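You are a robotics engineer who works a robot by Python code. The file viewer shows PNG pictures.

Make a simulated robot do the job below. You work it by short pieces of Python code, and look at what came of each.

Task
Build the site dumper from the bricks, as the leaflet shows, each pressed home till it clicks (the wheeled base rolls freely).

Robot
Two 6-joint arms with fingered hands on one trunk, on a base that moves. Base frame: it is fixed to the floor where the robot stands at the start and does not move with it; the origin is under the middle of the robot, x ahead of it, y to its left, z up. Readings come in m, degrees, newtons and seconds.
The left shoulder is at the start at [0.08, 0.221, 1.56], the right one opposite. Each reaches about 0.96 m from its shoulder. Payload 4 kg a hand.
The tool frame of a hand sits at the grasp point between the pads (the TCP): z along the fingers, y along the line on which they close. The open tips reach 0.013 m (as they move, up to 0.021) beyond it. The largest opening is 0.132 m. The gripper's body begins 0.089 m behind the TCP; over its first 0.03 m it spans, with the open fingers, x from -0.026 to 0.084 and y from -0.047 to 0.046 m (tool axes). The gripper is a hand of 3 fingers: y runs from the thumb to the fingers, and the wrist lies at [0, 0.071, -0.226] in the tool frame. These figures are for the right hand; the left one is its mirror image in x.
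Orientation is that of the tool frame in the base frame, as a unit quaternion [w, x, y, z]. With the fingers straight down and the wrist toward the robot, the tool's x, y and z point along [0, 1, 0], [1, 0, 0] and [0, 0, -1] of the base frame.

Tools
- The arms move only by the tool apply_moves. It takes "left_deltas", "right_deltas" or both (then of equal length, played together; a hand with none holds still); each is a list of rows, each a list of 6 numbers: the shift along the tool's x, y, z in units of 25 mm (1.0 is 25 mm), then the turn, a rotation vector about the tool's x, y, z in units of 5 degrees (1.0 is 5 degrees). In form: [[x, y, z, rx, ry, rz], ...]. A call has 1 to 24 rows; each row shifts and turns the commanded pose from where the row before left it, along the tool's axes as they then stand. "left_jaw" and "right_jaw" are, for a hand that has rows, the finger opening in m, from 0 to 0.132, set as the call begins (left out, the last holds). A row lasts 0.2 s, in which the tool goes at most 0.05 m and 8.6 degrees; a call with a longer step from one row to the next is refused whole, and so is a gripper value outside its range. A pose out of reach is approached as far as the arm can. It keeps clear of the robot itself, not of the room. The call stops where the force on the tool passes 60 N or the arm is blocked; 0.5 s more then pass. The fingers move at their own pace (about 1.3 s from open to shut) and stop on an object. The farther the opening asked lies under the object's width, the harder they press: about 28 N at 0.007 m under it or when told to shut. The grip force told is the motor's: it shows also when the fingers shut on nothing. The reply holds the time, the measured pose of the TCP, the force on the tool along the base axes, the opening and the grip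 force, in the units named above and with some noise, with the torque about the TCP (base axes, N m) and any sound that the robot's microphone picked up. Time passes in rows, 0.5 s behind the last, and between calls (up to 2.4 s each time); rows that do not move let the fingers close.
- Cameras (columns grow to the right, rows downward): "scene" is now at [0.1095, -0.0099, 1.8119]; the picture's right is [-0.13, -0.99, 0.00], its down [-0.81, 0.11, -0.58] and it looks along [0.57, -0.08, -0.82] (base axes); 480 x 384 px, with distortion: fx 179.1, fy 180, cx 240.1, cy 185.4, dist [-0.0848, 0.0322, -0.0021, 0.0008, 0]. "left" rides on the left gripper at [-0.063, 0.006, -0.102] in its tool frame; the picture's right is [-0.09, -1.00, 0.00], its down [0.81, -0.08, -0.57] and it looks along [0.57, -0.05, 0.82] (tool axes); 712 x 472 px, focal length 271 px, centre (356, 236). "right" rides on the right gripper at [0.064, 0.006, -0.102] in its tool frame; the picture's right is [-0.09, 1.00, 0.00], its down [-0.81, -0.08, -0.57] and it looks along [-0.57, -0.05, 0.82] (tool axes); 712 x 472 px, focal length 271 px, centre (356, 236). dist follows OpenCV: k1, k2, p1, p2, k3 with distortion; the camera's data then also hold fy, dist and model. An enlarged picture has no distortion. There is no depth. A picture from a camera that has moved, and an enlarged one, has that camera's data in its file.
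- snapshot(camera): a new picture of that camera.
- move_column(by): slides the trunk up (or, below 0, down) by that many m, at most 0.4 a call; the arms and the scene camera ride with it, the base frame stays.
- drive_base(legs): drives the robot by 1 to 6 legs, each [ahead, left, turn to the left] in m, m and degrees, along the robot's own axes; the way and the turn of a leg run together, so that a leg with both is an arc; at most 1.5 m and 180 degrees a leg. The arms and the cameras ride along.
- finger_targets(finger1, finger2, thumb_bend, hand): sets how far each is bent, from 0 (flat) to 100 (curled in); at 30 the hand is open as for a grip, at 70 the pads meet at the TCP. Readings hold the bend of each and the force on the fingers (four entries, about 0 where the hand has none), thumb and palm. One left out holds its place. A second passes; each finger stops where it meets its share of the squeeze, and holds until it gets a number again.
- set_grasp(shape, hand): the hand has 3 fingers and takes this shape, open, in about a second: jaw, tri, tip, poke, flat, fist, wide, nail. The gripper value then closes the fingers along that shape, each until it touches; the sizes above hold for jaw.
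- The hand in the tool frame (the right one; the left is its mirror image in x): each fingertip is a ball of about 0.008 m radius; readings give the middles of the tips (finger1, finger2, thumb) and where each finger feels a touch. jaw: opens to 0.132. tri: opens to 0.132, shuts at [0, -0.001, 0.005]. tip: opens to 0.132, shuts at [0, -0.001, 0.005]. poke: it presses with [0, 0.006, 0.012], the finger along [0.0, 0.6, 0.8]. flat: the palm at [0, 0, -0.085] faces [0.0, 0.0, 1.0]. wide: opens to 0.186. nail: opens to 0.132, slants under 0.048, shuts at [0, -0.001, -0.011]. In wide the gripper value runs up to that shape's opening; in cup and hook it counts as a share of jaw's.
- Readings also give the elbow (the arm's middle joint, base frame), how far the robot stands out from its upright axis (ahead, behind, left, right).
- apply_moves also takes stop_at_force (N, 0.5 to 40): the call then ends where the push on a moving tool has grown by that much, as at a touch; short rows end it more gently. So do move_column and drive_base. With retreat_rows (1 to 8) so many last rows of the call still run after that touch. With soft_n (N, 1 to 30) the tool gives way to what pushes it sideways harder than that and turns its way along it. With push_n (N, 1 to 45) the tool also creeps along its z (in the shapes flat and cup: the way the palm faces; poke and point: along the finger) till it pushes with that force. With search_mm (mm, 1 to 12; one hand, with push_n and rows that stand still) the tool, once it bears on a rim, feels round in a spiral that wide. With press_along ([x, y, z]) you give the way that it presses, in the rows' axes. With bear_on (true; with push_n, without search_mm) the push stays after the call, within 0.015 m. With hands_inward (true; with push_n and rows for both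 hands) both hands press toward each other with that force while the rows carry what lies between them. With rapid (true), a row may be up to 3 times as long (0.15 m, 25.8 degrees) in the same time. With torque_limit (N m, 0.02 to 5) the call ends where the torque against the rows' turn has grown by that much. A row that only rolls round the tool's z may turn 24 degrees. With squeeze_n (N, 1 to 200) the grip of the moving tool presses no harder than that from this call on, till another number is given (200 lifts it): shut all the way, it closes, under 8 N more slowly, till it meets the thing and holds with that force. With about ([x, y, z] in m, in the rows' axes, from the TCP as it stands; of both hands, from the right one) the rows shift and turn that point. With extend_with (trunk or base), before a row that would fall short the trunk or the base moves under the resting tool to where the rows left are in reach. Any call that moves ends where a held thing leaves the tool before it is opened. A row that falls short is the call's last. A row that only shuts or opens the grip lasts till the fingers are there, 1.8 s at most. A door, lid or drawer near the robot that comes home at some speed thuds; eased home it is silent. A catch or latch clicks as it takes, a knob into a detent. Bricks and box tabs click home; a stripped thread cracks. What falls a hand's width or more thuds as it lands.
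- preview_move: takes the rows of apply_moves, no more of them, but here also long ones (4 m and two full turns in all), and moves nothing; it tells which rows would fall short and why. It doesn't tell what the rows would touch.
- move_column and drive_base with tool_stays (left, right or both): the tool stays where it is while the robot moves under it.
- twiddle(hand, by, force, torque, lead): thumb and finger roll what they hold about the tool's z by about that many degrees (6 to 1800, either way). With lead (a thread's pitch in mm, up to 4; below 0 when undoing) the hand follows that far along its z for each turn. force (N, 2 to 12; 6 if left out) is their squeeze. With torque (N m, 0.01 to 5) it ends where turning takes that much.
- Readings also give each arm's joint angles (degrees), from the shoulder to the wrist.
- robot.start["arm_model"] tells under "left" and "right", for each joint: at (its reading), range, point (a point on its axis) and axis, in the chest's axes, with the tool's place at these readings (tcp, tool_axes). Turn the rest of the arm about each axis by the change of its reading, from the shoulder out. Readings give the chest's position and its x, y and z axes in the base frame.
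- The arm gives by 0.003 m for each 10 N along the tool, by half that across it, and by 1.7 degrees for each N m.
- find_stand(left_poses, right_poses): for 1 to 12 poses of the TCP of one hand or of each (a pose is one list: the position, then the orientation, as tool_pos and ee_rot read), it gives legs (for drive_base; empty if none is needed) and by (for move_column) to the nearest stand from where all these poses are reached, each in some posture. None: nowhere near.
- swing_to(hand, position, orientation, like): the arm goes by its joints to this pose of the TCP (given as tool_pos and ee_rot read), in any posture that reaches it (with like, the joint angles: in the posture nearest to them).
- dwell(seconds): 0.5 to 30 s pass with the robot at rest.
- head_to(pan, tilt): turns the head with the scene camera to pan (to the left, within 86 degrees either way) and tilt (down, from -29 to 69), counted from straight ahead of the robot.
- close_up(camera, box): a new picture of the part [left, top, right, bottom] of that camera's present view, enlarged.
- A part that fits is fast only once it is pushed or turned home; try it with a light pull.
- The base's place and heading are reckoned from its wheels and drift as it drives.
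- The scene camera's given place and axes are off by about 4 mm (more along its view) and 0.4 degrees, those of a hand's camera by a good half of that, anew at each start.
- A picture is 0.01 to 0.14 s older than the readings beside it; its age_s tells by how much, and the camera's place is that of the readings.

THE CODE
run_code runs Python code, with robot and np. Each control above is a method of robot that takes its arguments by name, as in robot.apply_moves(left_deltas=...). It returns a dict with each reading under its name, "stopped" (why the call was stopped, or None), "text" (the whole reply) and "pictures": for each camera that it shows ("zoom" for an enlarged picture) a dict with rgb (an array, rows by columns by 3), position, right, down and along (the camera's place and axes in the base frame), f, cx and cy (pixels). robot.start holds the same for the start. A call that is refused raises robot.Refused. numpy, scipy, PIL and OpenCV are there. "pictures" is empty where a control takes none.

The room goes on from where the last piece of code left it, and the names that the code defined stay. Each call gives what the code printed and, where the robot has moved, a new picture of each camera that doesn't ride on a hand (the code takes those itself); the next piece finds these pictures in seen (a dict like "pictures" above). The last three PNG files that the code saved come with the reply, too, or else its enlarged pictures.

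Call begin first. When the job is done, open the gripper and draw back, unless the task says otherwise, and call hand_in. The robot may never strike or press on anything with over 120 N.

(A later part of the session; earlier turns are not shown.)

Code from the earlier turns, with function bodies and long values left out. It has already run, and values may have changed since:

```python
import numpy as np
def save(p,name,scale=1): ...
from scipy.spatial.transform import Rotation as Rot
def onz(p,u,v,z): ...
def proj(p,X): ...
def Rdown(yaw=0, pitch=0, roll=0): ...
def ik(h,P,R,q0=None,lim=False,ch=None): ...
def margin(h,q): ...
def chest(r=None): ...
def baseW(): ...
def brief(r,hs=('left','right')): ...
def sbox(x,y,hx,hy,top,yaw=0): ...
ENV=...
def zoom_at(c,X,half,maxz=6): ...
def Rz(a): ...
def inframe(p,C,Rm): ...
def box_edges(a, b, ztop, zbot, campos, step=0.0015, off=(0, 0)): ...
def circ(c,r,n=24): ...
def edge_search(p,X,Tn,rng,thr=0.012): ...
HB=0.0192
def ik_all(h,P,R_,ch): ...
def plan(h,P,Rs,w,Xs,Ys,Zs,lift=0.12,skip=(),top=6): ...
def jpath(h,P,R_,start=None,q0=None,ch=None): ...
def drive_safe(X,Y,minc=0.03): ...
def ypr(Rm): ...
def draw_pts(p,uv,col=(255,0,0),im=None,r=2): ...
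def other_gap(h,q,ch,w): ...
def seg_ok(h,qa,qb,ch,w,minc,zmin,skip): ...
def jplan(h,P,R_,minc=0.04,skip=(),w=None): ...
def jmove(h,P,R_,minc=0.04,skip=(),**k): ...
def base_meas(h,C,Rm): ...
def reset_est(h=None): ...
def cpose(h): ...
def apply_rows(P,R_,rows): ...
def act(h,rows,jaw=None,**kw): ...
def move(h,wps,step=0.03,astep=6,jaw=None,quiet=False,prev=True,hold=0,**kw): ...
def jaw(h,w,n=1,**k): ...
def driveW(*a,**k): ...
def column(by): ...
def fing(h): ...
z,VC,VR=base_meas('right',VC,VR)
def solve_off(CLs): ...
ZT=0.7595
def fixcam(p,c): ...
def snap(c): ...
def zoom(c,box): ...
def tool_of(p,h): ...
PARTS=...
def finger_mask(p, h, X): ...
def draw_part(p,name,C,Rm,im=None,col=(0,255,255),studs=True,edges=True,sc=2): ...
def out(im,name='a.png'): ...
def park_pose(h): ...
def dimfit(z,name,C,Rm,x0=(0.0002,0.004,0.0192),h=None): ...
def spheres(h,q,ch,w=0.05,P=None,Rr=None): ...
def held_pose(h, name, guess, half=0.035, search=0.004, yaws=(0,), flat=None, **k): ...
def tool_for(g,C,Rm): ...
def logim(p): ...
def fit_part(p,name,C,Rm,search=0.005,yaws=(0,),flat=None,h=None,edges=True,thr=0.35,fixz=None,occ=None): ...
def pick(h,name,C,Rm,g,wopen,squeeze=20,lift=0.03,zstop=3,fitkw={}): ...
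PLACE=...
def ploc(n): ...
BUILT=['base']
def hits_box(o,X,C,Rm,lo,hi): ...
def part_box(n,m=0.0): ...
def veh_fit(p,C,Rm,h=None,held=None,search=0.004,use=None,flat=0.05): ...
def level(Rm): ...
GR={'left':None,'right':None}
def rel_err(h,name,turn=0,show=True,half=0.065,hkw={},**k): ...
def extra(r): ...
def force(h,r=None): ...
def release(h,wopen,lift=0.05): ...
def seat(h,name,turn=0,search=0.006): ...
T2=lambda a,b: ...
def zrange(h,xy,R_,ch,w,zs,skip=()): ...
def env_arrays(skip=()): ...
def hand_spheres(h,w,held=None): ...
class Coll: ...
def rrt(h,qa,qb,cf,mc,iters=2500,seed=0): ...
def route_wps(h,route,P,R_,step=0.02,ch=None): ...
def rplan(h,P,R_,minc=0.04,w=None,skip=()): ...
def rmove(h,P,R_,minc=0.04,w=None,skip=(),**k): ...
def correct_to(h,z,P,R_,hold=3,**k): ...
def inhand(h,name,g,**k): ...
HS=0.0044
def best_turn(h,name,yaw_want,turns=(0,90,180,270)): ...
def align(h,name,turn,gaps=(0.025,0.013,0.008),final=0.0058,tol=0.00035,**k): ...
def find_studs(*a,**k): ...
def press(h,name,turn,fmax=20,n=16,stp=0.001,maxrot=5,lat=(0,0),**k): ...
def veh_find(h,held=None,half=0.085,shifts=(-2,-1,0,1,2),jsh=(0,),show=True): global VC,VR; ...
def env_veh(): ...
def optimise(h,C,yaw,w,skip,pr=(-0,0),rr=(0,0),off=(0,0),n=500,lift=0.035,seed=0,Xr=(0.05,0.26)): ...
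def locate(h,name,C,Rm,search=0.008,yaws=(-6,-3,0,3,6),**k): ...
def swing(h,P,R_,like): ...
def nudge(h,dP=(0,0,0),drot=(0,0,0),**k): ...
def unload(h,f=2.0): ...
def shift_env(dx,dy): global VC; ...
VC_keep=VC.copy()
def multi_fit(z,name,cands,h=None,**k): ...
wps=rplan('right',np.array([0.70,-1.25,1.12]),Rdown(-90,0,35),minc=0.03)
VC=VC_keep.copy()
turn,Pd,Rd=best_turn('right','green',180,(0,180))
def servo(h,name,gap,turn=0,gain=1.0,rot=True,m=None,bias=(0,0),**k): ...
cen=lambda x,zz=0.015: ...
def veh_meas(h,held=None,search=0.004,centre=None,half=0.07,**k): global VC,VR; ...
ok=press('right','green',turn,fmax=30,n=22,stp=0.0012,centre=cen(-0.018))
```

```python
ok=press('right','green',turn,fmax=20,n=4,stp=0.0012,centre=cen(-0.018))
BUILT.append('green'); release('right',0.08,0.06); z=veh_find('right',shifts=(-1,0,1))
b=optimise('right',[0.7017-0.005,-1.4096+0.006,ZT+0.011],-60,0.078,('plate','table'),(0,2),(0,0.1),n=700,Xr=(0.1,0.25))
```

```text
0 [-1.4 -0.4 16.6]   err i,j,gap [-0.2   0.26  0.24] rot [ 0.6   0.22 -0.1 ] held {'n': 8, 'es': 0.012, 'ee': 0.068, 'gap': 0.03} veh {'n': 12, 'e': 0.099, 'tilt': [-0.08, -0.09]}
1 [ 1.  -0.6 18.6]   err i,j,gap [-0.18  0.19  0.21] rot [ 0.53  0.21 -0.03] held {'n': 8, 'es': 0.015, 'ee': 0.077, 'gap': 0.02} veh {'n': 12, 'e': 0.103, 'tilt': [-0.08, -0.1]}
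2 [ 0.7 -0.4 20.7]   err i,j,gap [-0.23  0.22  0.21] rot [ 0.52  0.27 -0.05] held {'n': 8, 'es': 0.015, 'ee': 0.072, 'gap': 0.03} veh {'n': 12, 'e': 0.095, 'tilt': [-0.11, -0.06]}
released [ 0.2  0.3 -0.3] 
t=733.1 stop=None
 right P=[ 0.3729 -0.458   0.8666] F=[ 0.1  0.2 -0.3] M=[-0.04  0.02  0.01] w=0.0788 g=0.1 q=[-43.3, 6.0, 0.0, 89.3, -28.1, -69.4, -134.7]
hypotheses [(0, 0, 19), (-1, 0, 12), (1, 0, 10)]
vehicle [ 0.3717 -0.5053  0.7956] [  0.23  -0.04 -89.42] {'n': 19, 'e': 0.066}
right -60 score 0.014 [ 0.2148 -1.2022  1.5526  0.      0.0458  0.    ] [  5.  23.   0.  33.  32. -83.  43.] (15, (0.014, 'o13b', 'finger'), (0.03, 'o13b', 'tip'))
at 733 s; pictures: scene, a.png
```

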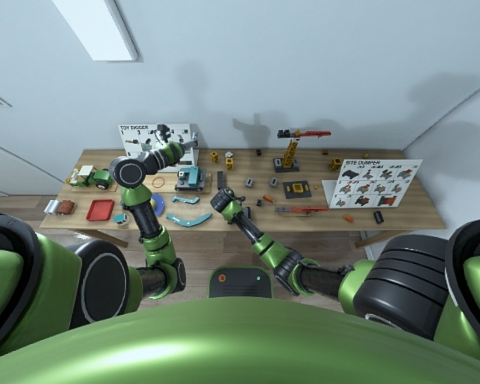

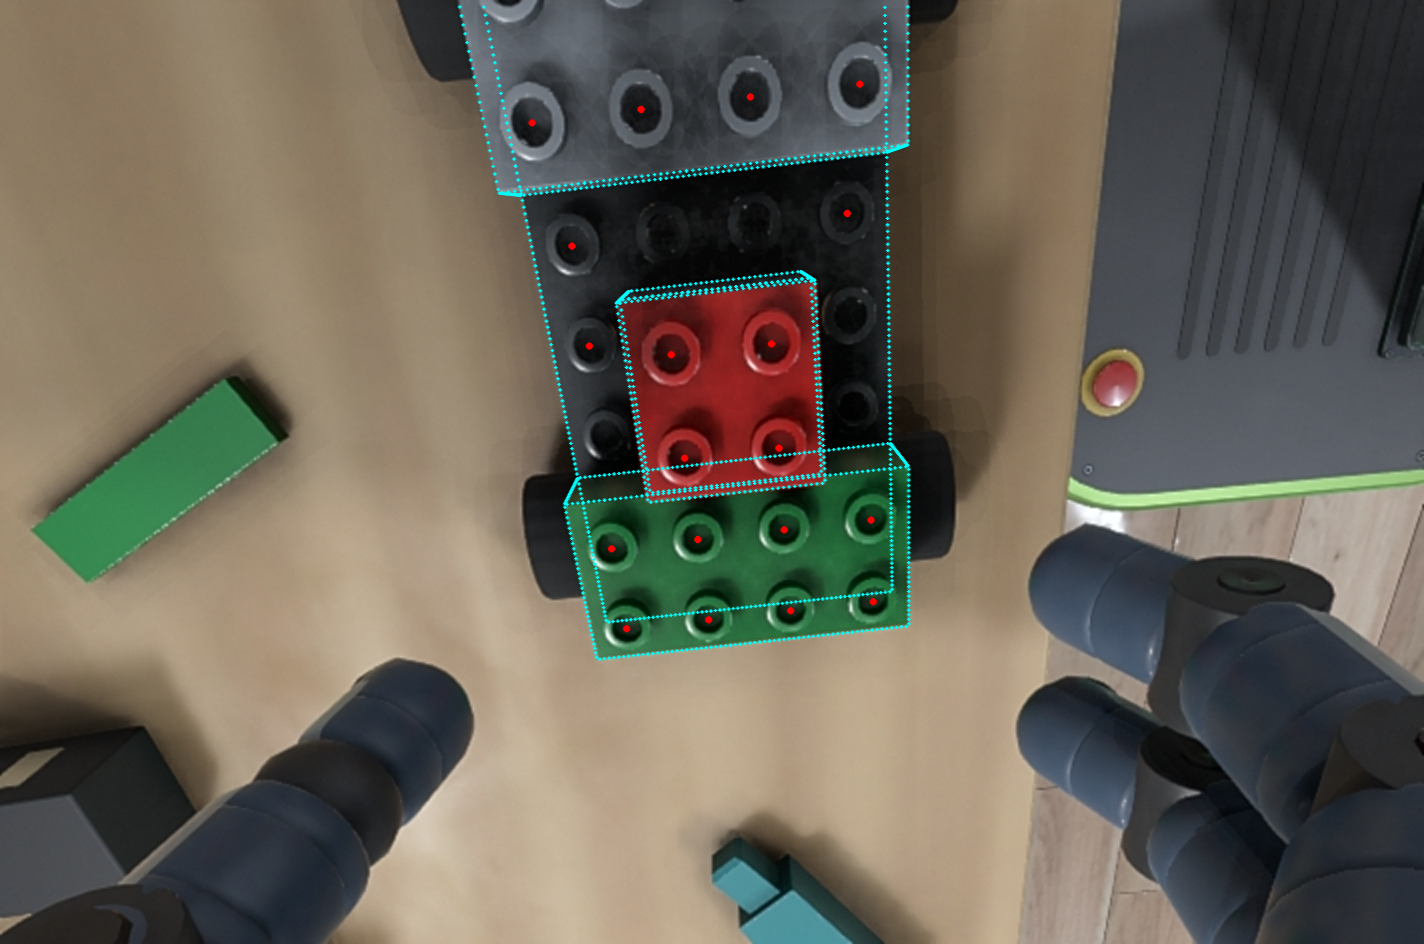

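```python
rmove('right',*park_pose('right'))
VC_keep=VC.copy(); shift_env(0.007,-0.008)
o13=np.array([0.666,-1.32,ZT+HB+HS])
b=optimise('right',[o13[0],o13[1],ZT+0.0135],-20,0.032,('o13b','table'),(-5,0),(-2,2),n=700,lift=0.045,Xr=(0.1,0.25))
X,Y,Z_,pt,rl_,_=b[1]
column(Z_-chest()[0][2]); drive_safe(0.0,Y); drive_safe(X,Y); print(chest()[0])
Rg=Rdown(-20,pt,rl_); Pg=np.array([o13[0],o13[1],ZT+0.0135])-Rg[:,2]*0.005
print(ik_all('right',Pg,Rg,chest()),ik_all('right',Pg+[0,0,0.045],Rg,chest()))
zs=zoom_at('scene',np.array([0.68,-1.3,0.78]),0.15); out(draw_part(zs,'o13b',o13,Rz(-110)),'b.png')
```

```text
route 2 min clearance 0.036 []
t=748.0 stop=None
 right P=[ 0.4756 -0.726   1.2645] F=[ 0.1  0.1 -0.4] M=[ 0.01 -0.02 -0.03] w=0.0788 g=0.0 q=[13.7, -0.3, 0.0, 143.1, 54.4, -85.3, 69.6]
right -20 score 0.026 [ 0.249  -1.2846  1.5416 -5.      0.0028  0.    ] [-20.  24.   0.  32.  27. -94.  32.] (10, (0.027, 'stand', 'tip'), (0.036, 'leaflet', 'fore'))
chest [-0.0759 -0.5122  1.5422] None
base [0.9896, -0.8419, 48.7] un [1.2986 0.0006] None
baseW [ 0.0002 -1.2993 -0.9   ]
base [1.1375, -0.6501, 49.1] un [1.2869 0.2424] None
baseW [ 0.2422 -1.2876 -0.5   ]
[ 0.2479 -1.2842  1.544 ]
[-20.4933  26.5498   0.      27.7265  26.9708 -91.7558  31.3647] [ -20.4871   18.0519    0.       50.7012   27.9379 -104.6278   38.0914]
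at 757 s; pictures: scene, b.png
```

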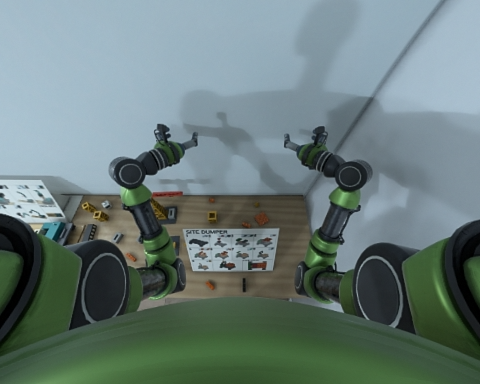

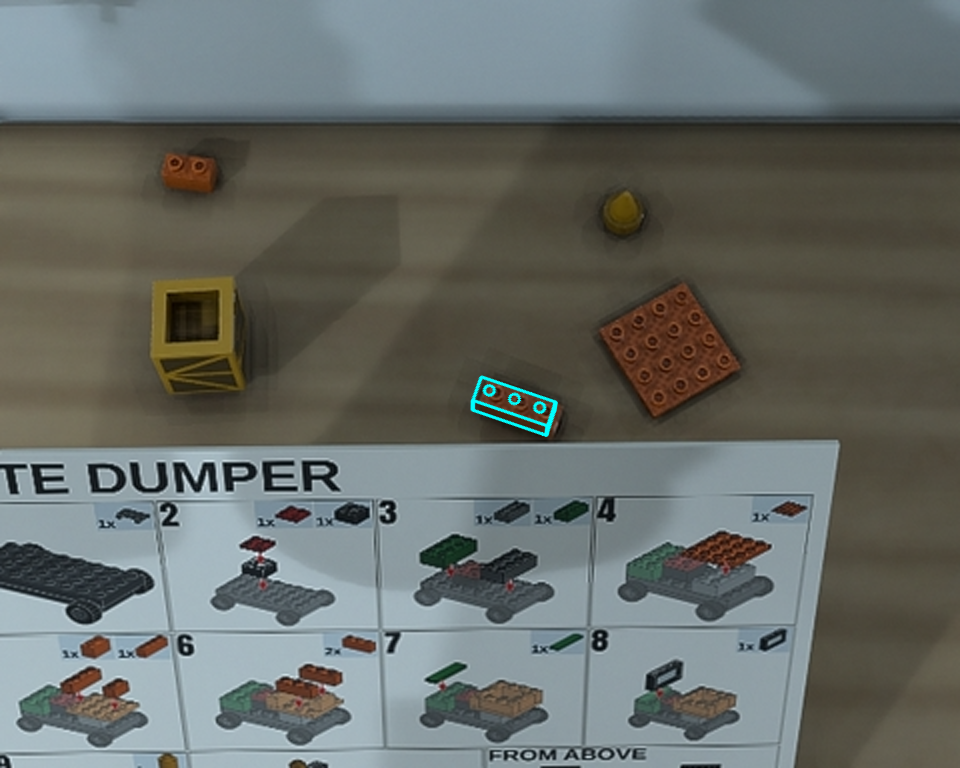

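```python
import inspect
print(baseW(), chest())
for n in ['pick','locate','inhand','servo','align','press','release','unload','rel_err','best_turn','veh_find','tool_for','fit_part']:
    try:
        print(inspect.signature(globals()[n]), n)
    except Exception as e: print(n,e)
print(ENV.keys())
print(PLACE)
p=snap('scene'); save(p,'s.png',2)
```

```text
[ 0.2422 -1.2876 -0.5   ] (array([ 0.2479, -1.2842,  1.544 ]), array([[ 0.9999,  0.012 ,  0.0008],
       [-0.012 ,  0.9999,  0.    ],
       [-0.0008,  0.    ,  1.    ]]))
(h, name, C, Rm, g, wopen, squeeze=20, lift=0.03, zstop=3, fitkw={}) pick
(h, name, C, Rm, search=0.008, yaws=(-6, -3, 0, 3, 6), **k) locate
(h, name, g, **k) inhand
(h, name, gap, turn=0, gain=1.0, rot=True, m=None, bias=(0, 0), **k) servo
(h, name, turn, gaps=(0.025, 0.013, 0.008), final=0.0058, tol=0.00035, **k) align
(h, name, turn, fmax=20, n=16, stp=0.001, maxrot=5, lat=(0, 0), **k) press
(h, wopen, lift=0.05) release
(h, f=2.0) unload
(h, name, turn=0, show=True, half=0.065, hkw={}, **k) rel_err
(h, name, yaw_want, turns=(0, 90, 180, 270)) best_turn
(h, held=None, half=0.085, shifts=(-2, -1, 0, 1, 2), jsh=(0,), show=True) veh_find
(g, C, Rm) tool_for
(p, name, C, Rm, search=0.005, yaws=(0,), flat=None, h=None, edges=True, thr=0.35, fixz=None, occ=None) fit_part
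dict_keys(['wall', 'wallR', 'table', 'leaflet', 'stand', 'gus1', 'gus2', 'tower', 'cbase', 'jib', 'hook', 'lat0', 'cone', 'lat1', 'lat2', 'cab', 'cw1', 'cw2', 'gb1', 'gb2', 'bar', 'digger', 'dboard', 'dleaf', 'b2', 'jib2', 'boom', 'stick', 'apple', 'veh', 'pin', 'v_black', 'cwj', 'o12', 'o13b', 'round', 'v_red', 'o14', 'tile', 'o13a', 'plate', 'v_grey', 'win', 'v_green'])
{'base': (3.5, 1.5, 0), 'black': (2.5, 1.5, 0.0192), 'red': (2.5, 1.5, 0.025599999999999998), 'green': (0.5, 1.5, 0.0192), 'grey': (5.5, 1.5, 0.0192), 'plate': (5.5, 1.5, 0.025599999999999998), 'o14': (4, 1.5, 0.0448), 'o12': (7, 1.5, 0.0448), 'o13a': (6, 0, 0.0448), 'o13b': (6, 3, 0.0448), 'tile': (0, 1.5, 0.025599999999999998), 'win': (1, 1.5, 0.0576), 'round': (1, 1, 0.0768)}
at 757 s; pictures: s.png
```

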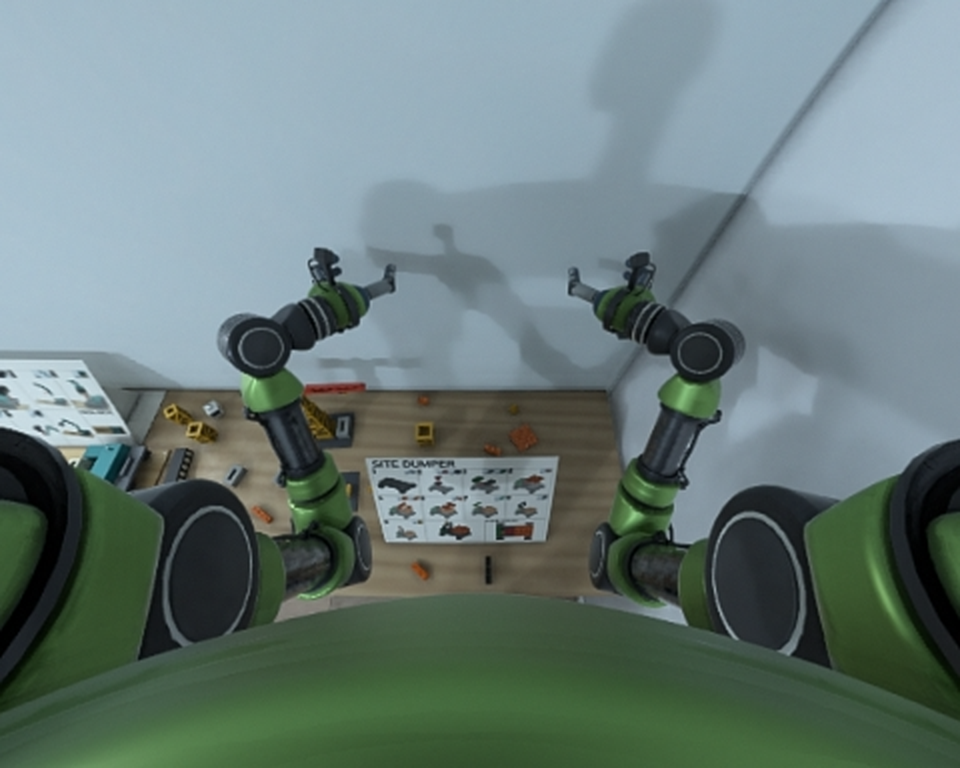

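```python
import dis
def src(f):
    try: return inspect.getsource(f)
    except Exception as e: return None
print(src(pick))
print(Pg,Rg,o13)
for k in ['o13b','plate','cone','o12','win','o13a','stand','leaflet','lat0']:
    print(k,ENV[k])
print(PARTS)
z=zoom('scene',[225,190,295,240]); save(z,'z.png',1)
```

```text
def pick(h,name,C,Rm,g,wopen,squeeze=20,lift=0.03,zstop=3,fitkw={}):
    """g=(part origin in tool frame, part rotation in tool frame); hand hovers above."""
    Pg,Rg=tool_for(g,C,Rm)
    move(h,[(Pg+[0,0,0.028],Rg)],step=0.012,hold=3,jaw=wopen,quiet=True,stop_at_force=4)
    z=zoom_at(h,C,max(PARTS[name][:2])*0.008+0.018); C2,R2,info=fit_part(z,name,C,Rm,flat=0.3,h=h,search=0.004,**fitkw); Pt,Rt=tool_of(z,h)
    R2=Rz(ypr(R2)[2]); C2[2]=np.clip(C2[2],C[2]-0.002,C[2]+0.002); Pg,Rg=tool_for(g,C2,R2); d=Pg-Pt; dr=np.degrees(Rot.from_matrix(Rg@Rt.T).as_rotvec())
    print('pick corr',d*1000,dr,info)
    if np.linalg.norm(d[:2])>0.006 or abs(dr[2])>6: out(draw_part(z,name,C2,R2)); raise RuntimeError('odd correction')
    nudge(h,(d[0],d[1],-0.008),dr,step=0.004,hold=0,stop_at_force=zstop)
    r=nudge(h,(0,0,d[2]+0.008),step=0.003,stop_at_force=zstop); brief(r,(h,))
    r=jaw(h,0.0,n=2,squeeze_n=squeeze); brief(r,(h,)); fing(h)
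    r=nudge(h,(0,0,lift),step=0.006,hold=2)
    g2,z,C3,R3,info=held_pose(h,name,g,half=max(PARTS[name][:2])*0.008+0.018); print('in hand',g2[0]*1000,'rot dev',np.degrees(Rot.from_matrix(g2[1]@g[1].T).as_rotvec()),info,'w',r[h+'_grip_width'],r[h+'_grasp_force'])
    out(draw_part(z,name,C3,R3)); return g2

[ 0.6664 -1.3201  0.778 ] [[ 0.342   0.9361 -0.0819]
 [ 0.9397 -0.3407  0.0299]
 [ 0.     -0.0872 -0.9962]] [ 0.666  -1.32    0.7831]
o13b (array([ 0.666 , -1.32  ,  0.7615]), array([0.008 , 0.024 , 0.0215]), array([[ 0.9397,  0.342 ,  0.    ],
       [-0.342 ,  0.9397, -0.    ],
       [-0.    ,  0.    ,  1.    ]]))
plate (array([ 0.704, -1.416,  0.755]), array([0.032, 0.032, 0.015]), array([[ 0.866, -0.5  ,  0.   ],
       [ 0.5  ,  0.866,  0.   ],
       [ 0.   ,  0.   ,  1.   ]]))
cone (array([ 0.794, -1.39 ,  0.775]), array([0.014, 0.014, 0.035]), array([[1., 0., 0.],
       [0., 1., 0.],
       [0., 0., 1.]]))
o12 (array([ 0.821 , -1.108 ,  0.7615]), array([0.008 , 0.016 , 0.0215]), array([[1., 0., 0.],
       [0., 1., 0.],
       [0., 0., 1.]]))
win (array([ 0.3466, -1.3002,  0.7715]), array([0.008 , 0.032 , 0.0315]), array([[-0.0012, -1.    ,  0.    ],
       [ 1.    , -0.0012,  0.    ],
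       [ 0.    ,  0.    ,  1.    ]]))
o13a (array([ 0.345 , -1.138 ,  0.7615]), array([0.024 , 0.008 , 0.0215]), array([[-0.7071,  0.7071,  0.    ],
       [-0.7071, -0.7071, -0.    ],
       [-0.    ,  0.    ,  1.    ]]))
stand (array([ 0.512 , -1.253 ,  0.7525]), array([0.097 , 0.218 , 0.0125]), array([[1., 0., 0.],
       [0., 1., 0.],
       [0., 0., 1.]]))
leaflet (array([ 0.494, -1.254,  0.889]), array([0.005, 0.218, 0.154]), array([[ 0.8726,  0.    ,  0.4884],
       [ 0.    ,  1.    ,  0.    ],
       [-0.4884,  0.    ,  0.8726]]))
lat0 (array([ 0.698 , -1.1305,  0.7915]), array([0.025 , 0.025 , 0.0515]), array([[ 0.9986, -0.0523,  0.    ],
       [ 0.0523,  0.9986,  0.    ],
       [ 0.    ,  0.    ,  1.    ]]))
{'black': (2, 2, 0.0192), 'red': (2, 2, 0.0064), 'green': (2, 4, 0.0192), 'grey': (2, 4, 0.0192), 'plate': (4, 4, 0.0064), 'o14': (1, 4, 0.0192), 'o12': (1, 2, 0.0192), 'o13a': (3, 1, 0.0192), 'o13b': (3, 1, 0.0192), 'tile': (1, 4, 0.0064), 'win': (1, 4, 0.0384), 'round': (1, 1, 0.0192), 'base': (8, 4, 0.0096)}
at 757 s; pictures: z.png
```

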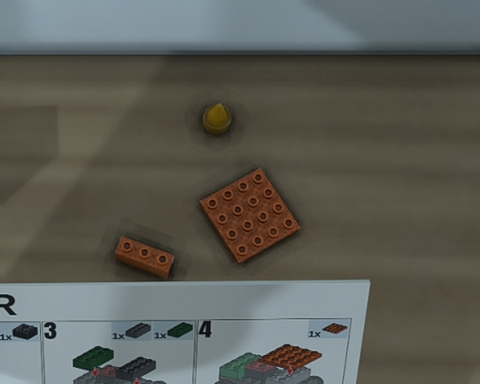

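```python
wps=rplan('right',Pg+[0,0,0.045],Rg,minc=0.03,w=0.032)
r=move('right',wps,jaw=0.032,stop_at_force=5,hold=3)
print(r['right_joint angles'])
C13,R13=locate('right','o13b',o13,Rz(-110))
save(snap('right'),'r.png',1)
```

```text
route 4 min clearance 0.025 [[0.816, -1.472, 1.148], [0.784, -1.355, 1.002]]
t=783.1 stop=None
 right P=[ 0.6668 -1.318   0.8217] F=[-0.6  0.8  0.5] M=[-0.01  0.01  0.02] w=0.0324 g=0.2 q=[-20.9, 17.1, 0.0, 52.6, 28.3, -105.0, 39.1]
[-20.9, 17.1, 0.0, 52.6, 28.3, -105.0, 39.1]
o13b [ 0.6637 -1.3211  0.783 ] [  -0.32   -0.59 -111.02] {'n': 3, 'es': 0.01, 'ee': 0.055, 'gap': -0.05}
at 783 s; pictures: scene, a.png, r.png
```

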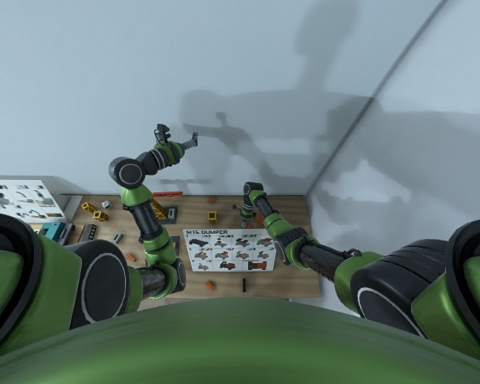

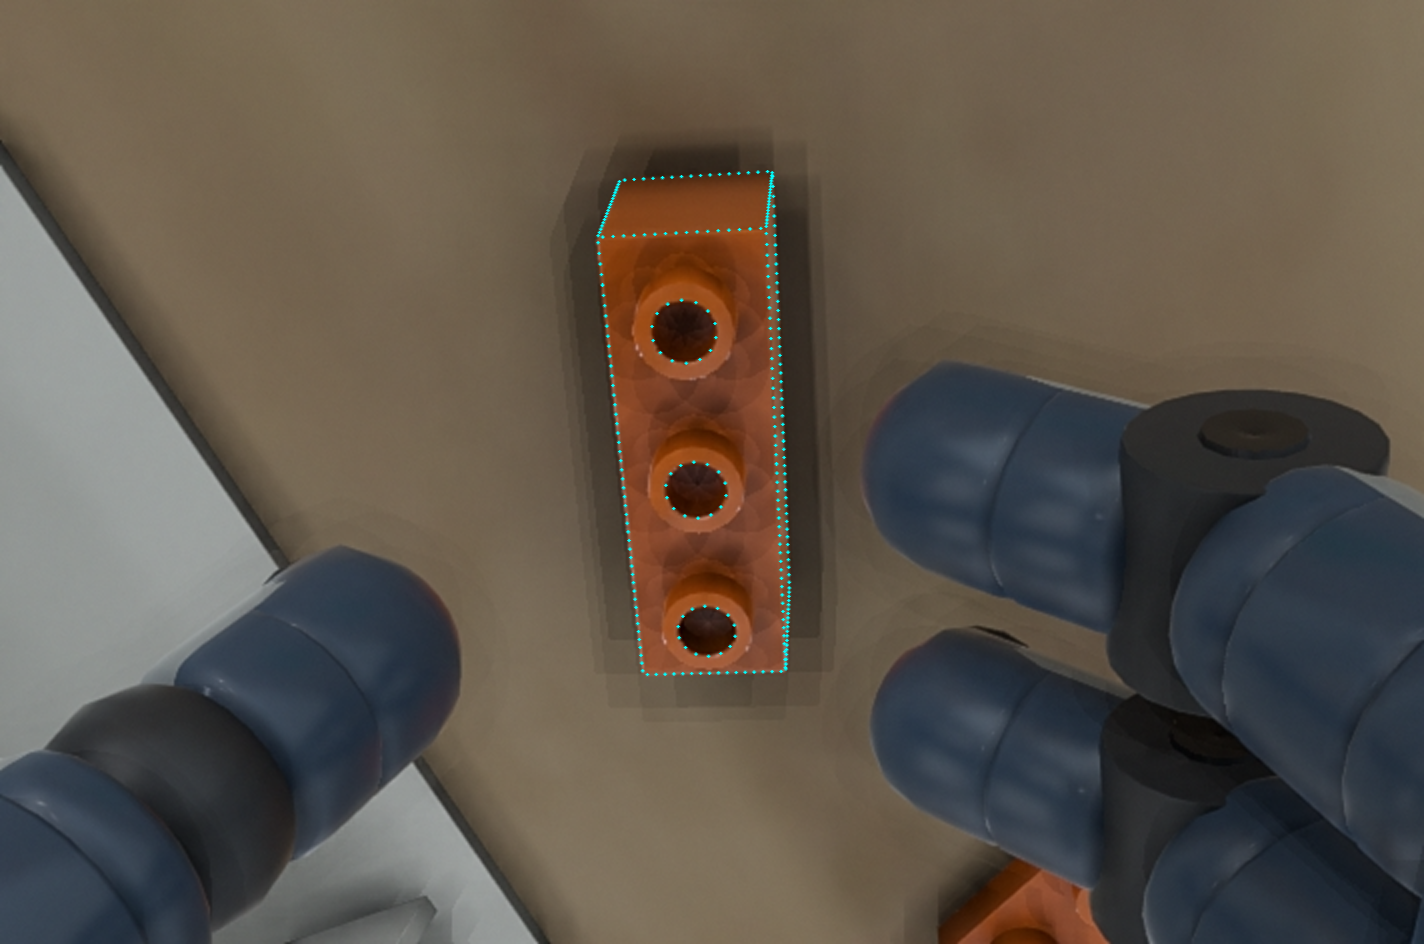

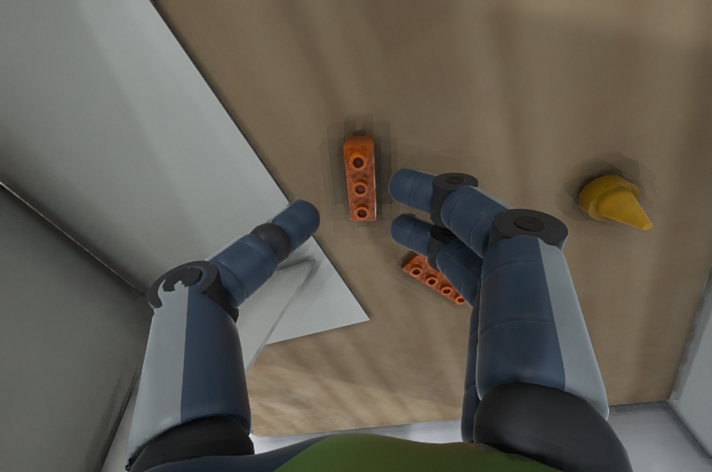

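```python
g=(np.array([0,0,-0.0045]),Rdown(-21,-5,0).T@R13)
Pg,Rg=tool_for(g,C13,R13)
cf=Coll('right',0.032,('o13b',)); q,e=ik('right',Pg,Rg); print(q,e,cf(q,True))
g2=pick('right','o13b',C13,R13,g,0.032,squeeze=22,lift=0.04)
GR['right']=('o13b',g2); ENV.pop('o13b')
```

```text
[-20.3941  24.7134   0.      31.2818  27.5451 -92.8852  32.7777] 0.0 (0.005, 'table', 'tip', 0.278, 0.2)
pick corr [  1.6973  -0.863  -27.1757] [-0.0613 -0.3337 -0.0252] {'n': 3, 'es': 0.009, 'ee': 0.05, 'gap': -0.05}
t=787.5 stop=None
 right P=[ 0.6644 -1.3206  0.7809] F=[ 0.  -0.4  0.8] M=[ 0.01 -0.02  0.01] w=0.0324 g=0.0 q=[-20.4, 22.2, 0.0, 36.5, 27.6, -94.9, 34.0]
t=789.2 stop=None
 right P=[ 0.6639 -1.3205  0.7807] F=[0.  0.1 0.2] M=[-0.01 -0.02 -0.01] w=0.0144 g=21.5 q=[-20.4, 22.1, 0.0, 36.6, 27.6, -94.9, 34.0]
   tips [[0.0119, 0.0137, 0.005], [-0.0118, 0.0118, 0.0048], [0.0001, -0.0149, 0.0016]] ff [10.0, 10.1, 0.1, 0.1, 19.9, 0.1] {'right_touch': [[0.0122, 0.0078, 0.0054], [-0.0107, 0.0073, 0.0056], [-0.0002, -0.0073, 0.002]]}
in hand [ 0.3349  0.0777 -4.5454] rot dev [ 7.7211 -0.2644  0.1754] {'n': 3, 'es': 0.017, 'ee': 0.073, 'gap': 0.08} w 0.0145 21.9
at 791 s; pictures: scene, a.png
```

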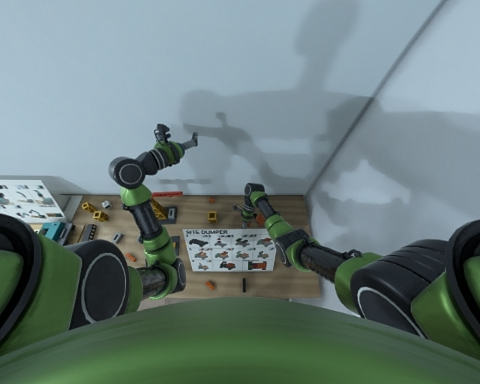

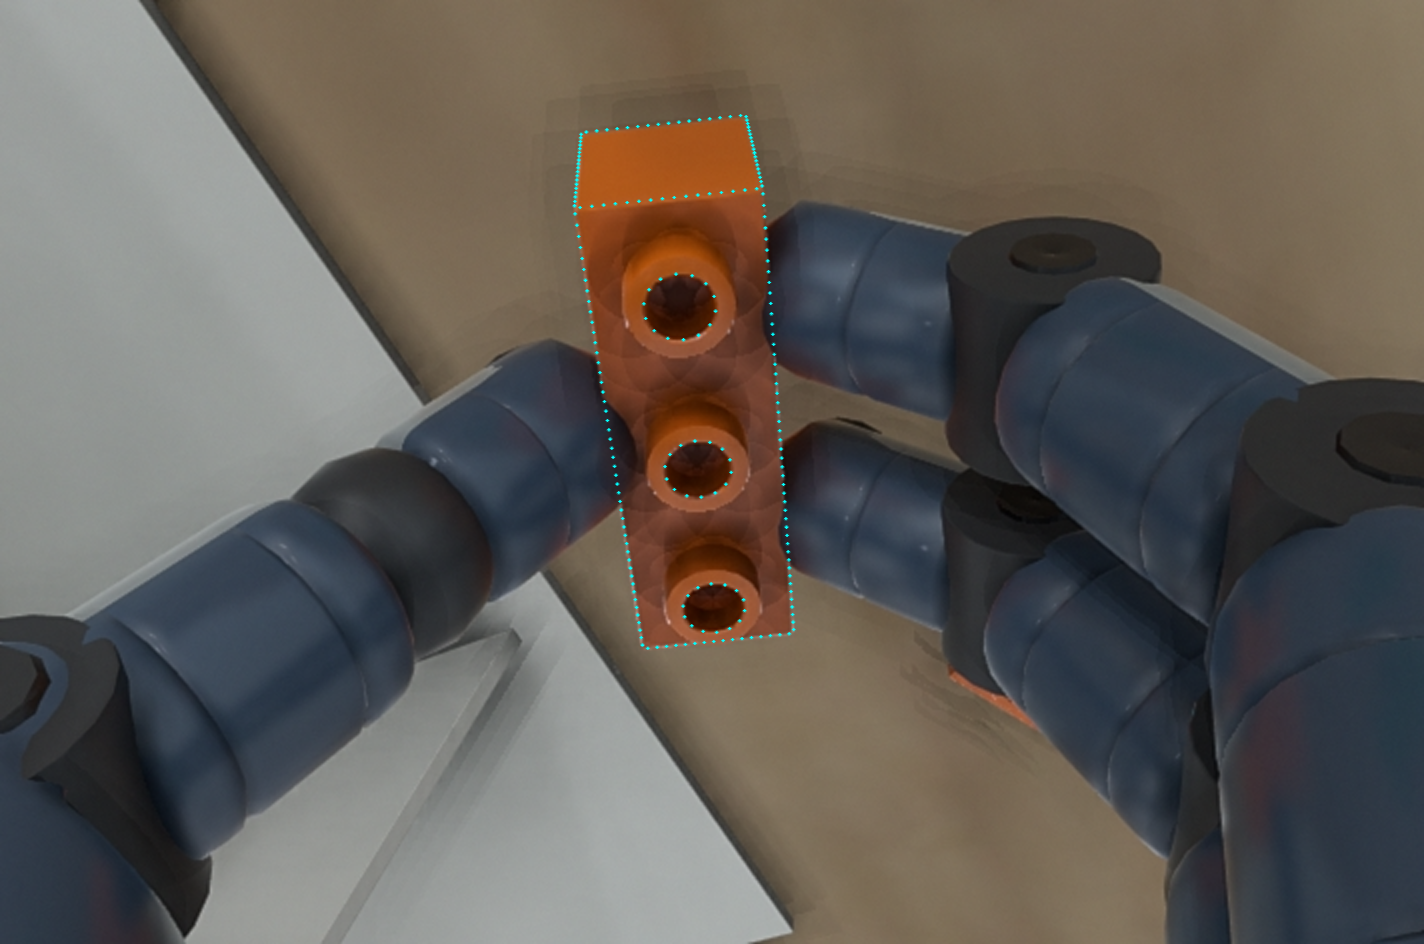

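```python
r=nudge('right',(0,0,0.02),step=0.01)
r=rmove('right',*park_pose('right'),minc=0.03,stop_at_force=6)
print(r['right_grip_width'],r['right_grasp_force'])
z=zoom_at('scene',np.array([0.821,-1.108,0.775]),0.08); save(z,'z.png',1)
print(onz(z,z['cx'],z['cy'],0.78))
print(ENV['o12'],ENV['wall'],ENV['jib'],ENV['hook'])
```

```text
route 4 min clearance 0.030 [[0.799, -1.419, 1.136], [0.793, -1.43, 1.273]]
t=817.3 stop=None
 right P=[ 0.8023 -1.5011  1.3343] F=[0.  0.1 0.3] M=[ 0.03 -0.02 -0.03] w=0.0142 g=22.2 q=[14.5, -0.2, 0.0, 142.2, 55.7, -85.1, 68.8]
0.0142 22.2
[ 0.9243 -1.2917  0.78  ]
(array([ 0.821 , -1.108 ,  0.7615]), array([0.008 , 0.016 , 0.0215]), array([[1., 0., 0.],
       [0., 1., 0.],
       [0., 0., 1.]])) (array([ 1.367, -0.708,  1.2  ]), array([0.5, 2. , 1.2]), array([[1., 0., 0.],
       [0., 1., 0.],
       [0., 0., 1.]])) (array([ 0.731, -0.861,  1.025]), array([0.011, 0.15 , 0.018]), array([[ 0.9986, -0.0523,  0.    ],
       [ 0.0523,  0.9986,  0.    ],
       [ 0.    ,  0.    ,  1.    ]])) (array([ 0.736, -0.96 ,  0.995]), array([0.008, 0.012, 0.02 ]), array([[1., 0., 0.],
       [0., 1., 0.],
       [0., 0., 1.]]))
at 817 s; pictures: scene, z.png
```

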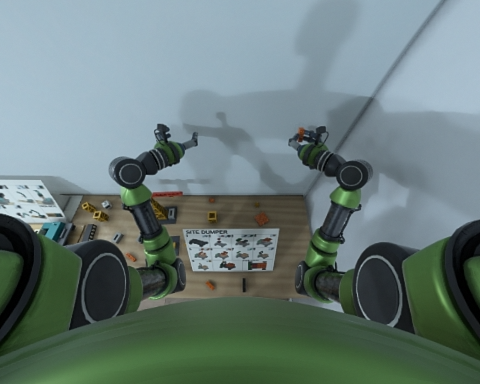

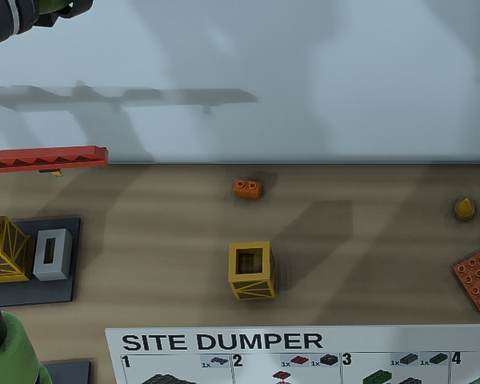

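```python
print(onz(z,247.5,185,0.783), onz(z,247,163,ZT), onz(z,100,163.5,ZT),onz(z,400,163,ZT), onz(z,250,260,0.843), onz(z,465,206,0.785))
o12=onz(z,247.5,185,0.783)
b=optimise('left',o12,-95,0.046,('o12',),pr=(-10,10),rr=(-5,25),off=(0,0),n=900,lift=0.035)
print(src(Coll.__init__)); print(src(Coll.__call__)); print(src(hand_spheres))
```

```text
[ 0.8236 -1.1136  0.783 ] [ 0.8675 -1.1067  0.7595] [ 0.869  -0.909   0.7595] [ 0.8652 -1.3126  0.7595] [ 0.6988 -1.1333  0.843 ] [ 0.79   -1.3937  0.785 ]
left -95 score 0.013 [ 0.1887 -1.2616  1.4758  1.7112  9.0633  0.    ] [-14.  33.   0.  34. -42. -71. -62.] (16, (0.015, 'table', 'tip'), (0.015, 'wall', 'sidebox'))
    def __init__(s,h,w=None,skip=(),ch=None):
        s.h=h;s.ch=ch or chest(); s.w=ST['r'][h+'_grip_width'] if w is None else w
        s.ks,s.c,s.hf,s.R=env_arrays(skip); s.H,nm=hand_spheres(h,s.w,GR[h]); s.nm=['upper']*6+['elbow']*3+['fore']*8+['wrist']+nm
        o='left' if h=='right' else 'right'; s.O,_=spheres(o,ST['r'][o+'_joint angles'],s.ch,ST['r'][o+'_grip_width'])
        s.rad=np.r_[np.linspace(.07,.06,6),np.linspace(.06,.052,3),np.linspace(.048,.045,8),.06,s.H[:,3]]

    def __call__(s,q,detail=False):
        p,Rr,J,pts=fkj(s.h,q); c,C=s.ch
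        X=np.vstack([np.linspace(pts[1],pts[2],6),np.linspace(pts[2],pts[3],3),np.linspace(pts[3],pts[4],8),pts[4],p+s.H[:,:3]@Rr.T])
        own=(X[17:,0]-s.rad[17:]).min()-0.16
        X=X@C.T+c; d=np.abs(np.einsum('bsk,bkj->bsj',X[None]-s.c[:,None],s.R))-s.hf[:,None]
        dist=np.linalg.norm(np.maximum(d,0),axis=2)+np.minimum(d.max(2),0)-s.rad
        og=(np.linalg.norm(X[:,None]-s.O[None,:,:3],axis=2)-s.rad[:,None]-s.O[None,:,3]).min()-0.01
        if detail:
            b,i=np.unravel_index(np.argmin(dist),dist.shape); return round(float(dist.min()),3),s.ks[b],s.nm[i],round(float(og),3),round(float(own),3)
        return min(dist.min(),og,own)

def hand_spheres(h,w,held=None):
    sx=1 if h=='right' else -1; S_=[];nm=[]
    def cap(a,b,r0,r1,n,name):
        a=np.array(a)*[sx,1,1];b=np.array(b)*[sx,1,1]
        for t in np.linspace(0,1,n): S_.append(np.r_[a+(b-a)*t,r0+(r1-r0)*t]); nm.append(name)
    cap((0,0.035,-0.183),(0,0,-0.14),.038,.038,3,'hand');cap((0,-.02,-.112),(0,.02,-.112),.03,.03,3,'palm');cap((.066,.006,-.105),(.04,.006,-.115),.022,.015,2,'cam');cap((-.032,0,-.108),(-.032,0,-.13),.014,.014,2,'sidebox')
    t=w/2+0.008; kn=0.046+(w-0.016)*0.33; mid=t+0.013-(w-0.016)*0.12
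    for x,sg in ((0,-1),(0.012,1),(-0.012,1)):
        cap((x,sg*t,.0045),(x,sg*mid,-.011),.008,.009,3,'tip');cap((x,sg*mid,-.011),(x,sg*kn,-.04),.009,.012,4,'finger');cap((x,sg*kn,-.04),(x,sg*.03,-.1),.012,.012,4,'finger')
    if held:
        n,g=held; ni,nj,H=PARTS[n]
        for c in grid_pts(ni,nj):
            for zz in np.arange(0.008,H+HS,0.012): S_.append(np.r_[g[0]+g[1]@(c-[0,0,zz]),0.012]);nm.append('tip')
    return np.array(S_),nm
at 817 s; pictures: none, as the robot has not moved
```

```python
ENV['o12']=sbox(o12[0],o12[1],0.008,0.016,0.783,-5)
r=drive_safe(0.19,-1.265); print(baseW(),chest()[0])
column(1.478-chest()[0][2])
z=zoom_at('scene',np.array([0.78,-1.11,0.775]),0.12); save(z,'z.png',1)
print(proj(z,np.array([o12,[0.8675,-1.11,ZT]])))
```

```text
base [1.0853, -0.6669, 49.0] un [1.2581 0.1958] None
baseW [ 0.1955 -1.2587 -0.6   ]
[ 0.1955 -1.2587 -0.6   ] [ 0.1975 -1.2632  1.5425]
chest [ 0.1944 -1.2625  1.4796] None
[[247.5917 156.473 ]
 [249.0978 136.084 ]]
at 821 s; pictures: scene, z.png
```

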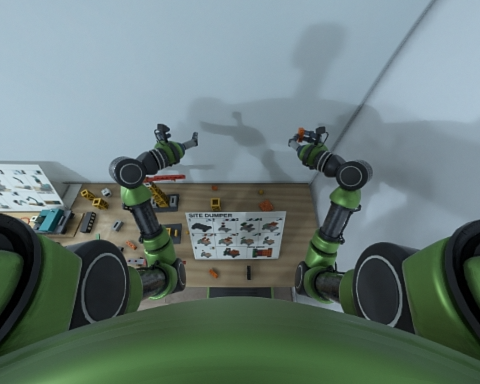

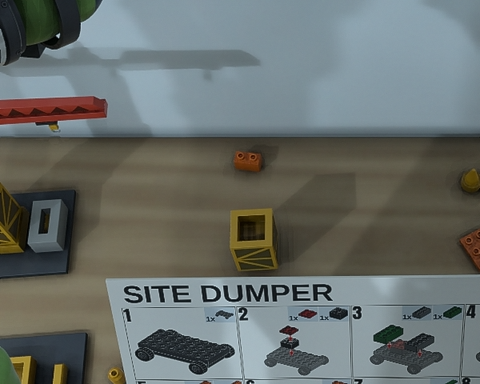

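```python
Rg=Rdown(-95,1,10); Ph=o12+[-0.015,0,0.06]
cf=Coll('left',0.05,('o12',))
for P in (Ph,o12+[0,0,0.028],o12-[0,0,0.003]):
    q=ik_all('left',P,Rg,chest()); print(q.round(0),margin('left',q),cf(q,True))
wps=rplan('left',Ph,Rg,minc=0.03,w=0.05)
print(len(wps))
```

```text
[-15.  22.   0.  61. -40. -83. -71.] 31.63042511438168 (0.018, 'leaflet', 'fore', 0.261, 0.348)
[-14.  27.   0.  47. -41. -76. -66.] 38.520546565019984 (0.016, 'wall', 'sidebox', 0.285, 0.363)
[-14.  32.   0.  33. -43. -70. -59.] 31.212896198834294 (0.007, 'table', 'tip', 0.287, 0.363)
route 4 min clearance 0.014 [[0.814, -1.22, 1.061], [0.757, -1.351, 0.963]]
56
at 821 s; pictures: none, as the robot has not moved
```

```python
c,Cc=chest()
for dz in (0,0.01,0.02):
  for dx in (0,0.02):
    ch=(c+[dx,0,dz],Cc); cf=Coll('left',0.05,('o12',),ch=ch); o=[]
    for hz in (0.16,0.12,0.09,0.06,0.028,-0.002):
        q,e=ik('left',o12+[-0.012*(hz>0.05),0,hz],Rg,np.array([-14,27,0,47,-41,-76,-66.]),ch=ch); o.append((round(q[3]),round(e,3),cf(q,True)[:3]))
    print(dx,dz,o)
```

```text
0 0 [(79, 0.0, (0.028, 'wall', 'sidebox')), (73, 0.0, (0.029, 'wall', 'sidebox')), (67, 0.0, (0.028, 'wall', 'sidebox')), (60, 0.0, (0.02, 'leaflet', 'fore')), (47, 0.0, (0.016, 'wall', 'sidebox')), (34, 0.0, (0.008, 'table', 'tip'))]
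0.02 0 [(84, 0.0, (0.028, 'wall', 'sidebox')), (77, 0.0, (0.029, 'wall', 'sidebox')), (72, 0.0, (0.022, 'leaflet', 'elbow')), (66, 0.0, (0.013, 'leaflet', 'fore')), (54, 0.0, (0.01, 'leaflet', 'elbow')), (44, 0.0, (0.008, 'table', 'tip'))]
0 0.01 [(78, 0.0, (0.028, 'wall', 'sidebox')), (71, 0.0, (0.029, 'wall', 'sidebox')), (65, 0.0, (0.029, 'wall', 'sidebox')), (57, 0.0, (0.027, 'leaflet', 'fore')), (43, 0.0, (0.016, 'wall', 'sidebox')), (27, 0.0, (0.008, 'table', 'tip'))]
0.02 0.01 [(82, 0.0, (0.028, 'wall', 'sidebox')), (76, 0.0, (0.029, 'wall', 'sidebox')), (70, 0.0, (0.028, 'wall', 'sidebox')), (63, 0.0, (0.02, 'leaflet', 'fore')), (51, 0.0, (0.016, 'wall', 'sidebox')), (39, 0.0, (0.008, 'table', 'tip'))]
0 0.02 [(76, 0.0, (0.029, 'wall', 'sidebox')), (69, 0.0, (0.028, 'wall', 'sidebox')), (62, 0.0, (0.029, 'wall', 'sidebox')), (55, 0.0, (0.029, 'wall', 'sidebox')), (39, 0.0, (0.017, 'wall', 'sidebox')), (12, 0.001, (0.008, 'table', 'tip'))]
0.02 0.02 [(81, 0.0, (0.029, 'wall', 'sidebox')), (74, 0.0, (0.029, 'wall', 'sidebox')), (68, 0.0, (0.028, 'wall', 'sidebox')), (61, 0.0, (0.027, 'leaflet', 'fore')), (47, 0.0, (0.016, 'wall', 'sidebox')), (34, 0.0, (0.008, 'table', 'tip'))]
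at 821 s; pictures: none, as the robot has not moved
```

```python
column(0.009)
Ph=o12+[-0.015,0,0.14]
wps=rplan('left',Ph,Rg,minc=0.028,w=0.05)
r=move('left',wps,jaw=0.05,stop_at_force=5,hold=2)
if not r['stopped']:
    r=move('left',[(o12+[-0.012,0,0.06],Rg)],step=0.012,hold=3,stop_at_force=4)
print(chest()[0])
C12,R12=locate('left','o12',o12,Rz(-5),yaws=(-10,-6,-3,0,3,6,10))
save(snap('left'),'r.png',1)
```

```text
chest [ 0.1959 -1.2629  1.4858] None
route 4 min clearance 0.027 [[0.779, -1.18, 1.022], [0.77, -1.093, 0.883]]
t=845.5 stop=None
 left P=[ 0.8086 -1.1119  0.923 ] F=[ 0.  -0.5  0.9] M=[ 0.01 -0.03  0.  ] w=0.0493 g=0.1 q=[-14.7, 19.2, 0.0, 77.7, -40.4, -94.1, -79.7]
t=849.4 stop=None
 left P=[ 0.8131 -1.1139  0.8422] F=[0.4 0.2 0.1] M=[-0.02 -0.03  0.01] w=0.0493 g=0.1 q=[-14.8, 21.6, 0.0, 60.5, -40.7, -82.8, -70.1]
[ 0.1974 -1.2633  1.4868]
o12 [ 0.8231 -1.1089  0.7839] [-0.32 -0.81 -8.03] {'n': 2, 'es': 0.017, 'ee': 0.051, 'gap': 0.03}
at 849 s; pictures: scene, a.png, r.png
```

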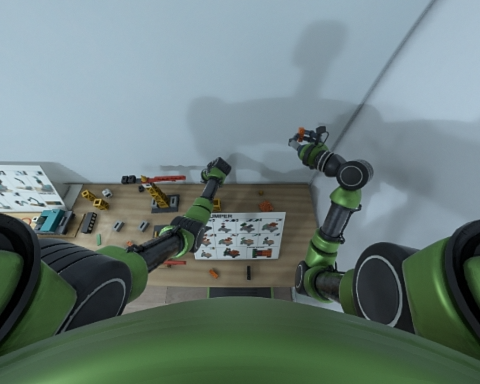

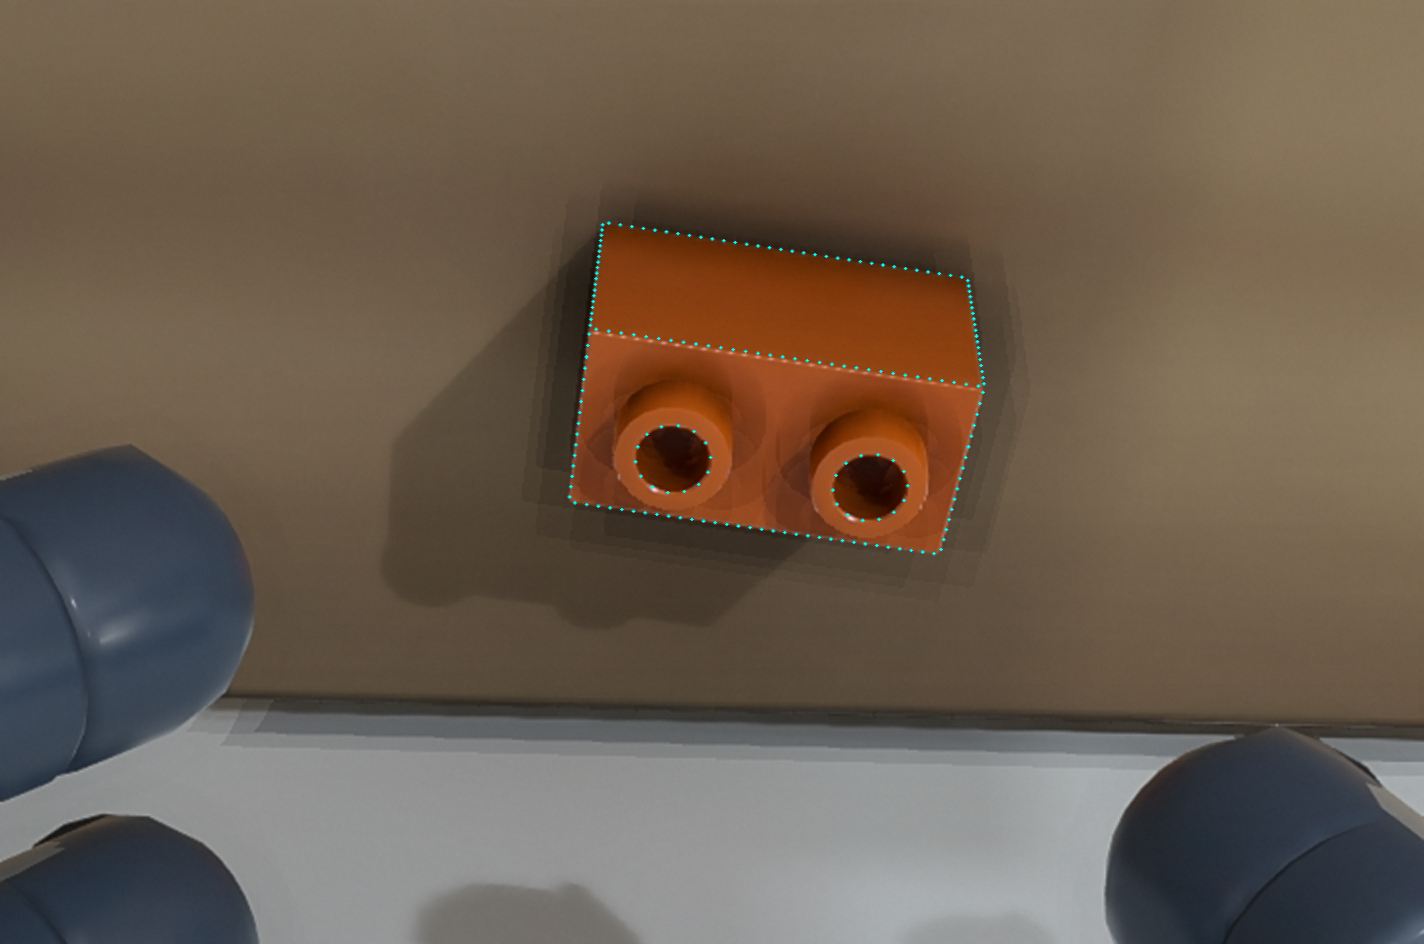

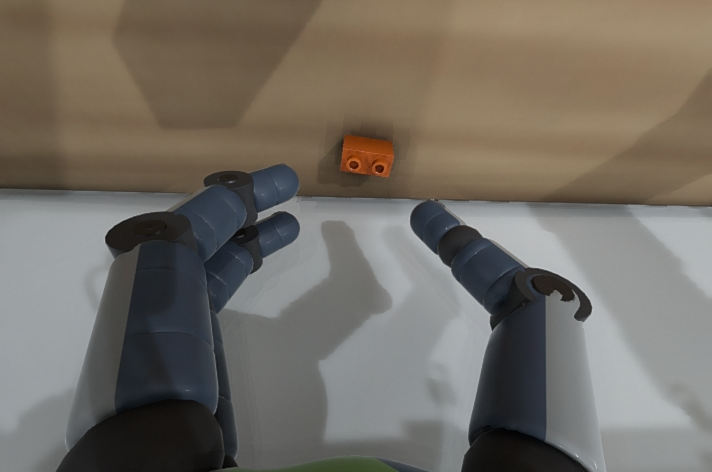

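```python
C12[2]=0.7832
g1=Rdown(-98,0,9.5).T@R12; g=(np.array([0,0,0.0045])+g1@np.array([0,0,0.0105]),g1)
Pg,Rg=tool_for(g,C12,R12)
cf=Coll('left',0.047,('o12',))
for dz in (0.028,0):
    q,e=ik('left',Pg+[0,0,dz],Rg); print(Pg,q,e,cf(q,True))
g2=pick('left','o12',C12,R12,g,0.047,squeeze=15,lift=0.03)
GR['left']=('o12',g2); ENV.pop('o12')
```

```text
[ 0.8224 -1.1088  0.7771] [-13.9221  27.167    0.      44.4412 -42.9233 -73.3525 -66.4596] 0.0 (0.017, 'wall', 'sidebox', 0.289, 0.358)
[ 0.8224 -1.1088  0.7771] [-13.925   31.9617   0.      30.8255 -45.1369 -67.0047 -59.9426] 0.0 (0.003, 'table', 'tip', 0.288, 0.358)
pick corr [ -0.9466  -0.0459 -28.143 ] [-0.1741  0.1902  0.1106] {'n': 2, 'es': 0.016, 'ee': 0.051, 'gap': 0.03}
t=854.7 stop=None
 left P=[ 0.821  -1.1094  0.7781] F=[-0.6  0.  -0.5] M=[ 0.02 -0.01  0.02] w=0.0472 g=0.1 q=[-14.1, 29.5, 0.0, 36.0, -44.7, -68.8, -61.6]
t=856.3 stop=None
 left P=[ 0.8207 -1.1094  0.7778] F=[-0.5 -0.3 -0.3] M=[ 0.01  0.02 -0.03] w=0.0271 g=15.3 q=[-14.1, 29.5, 0.0, 35.9, -44.6, -68.8, -61.6]
   tips [[-0.0124, 0.02, 0.0044], [0.0119, 0.0206, 0.0044], [0.0004, -0.0213, 0.0034]] ff [5.9, 8.1, 0.1, 0.0, 13.1, 0.1] {'left_touch': [[-0.0069, 0.0157, 0.0054], [0.0084, 0.017, 0.0049], [0.0003, -0.0165, 0.003]]}
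in hand [ 3.4736  0.1791 -5.7938] rot dev [ 2.4787  2.3496 -3.5554] {'n': 2, 'es': 0.004, 'ee': 0.028, 'gap': 0.09} w 0.0273 10.4
at 858 s; pictures: scene, a.png
```

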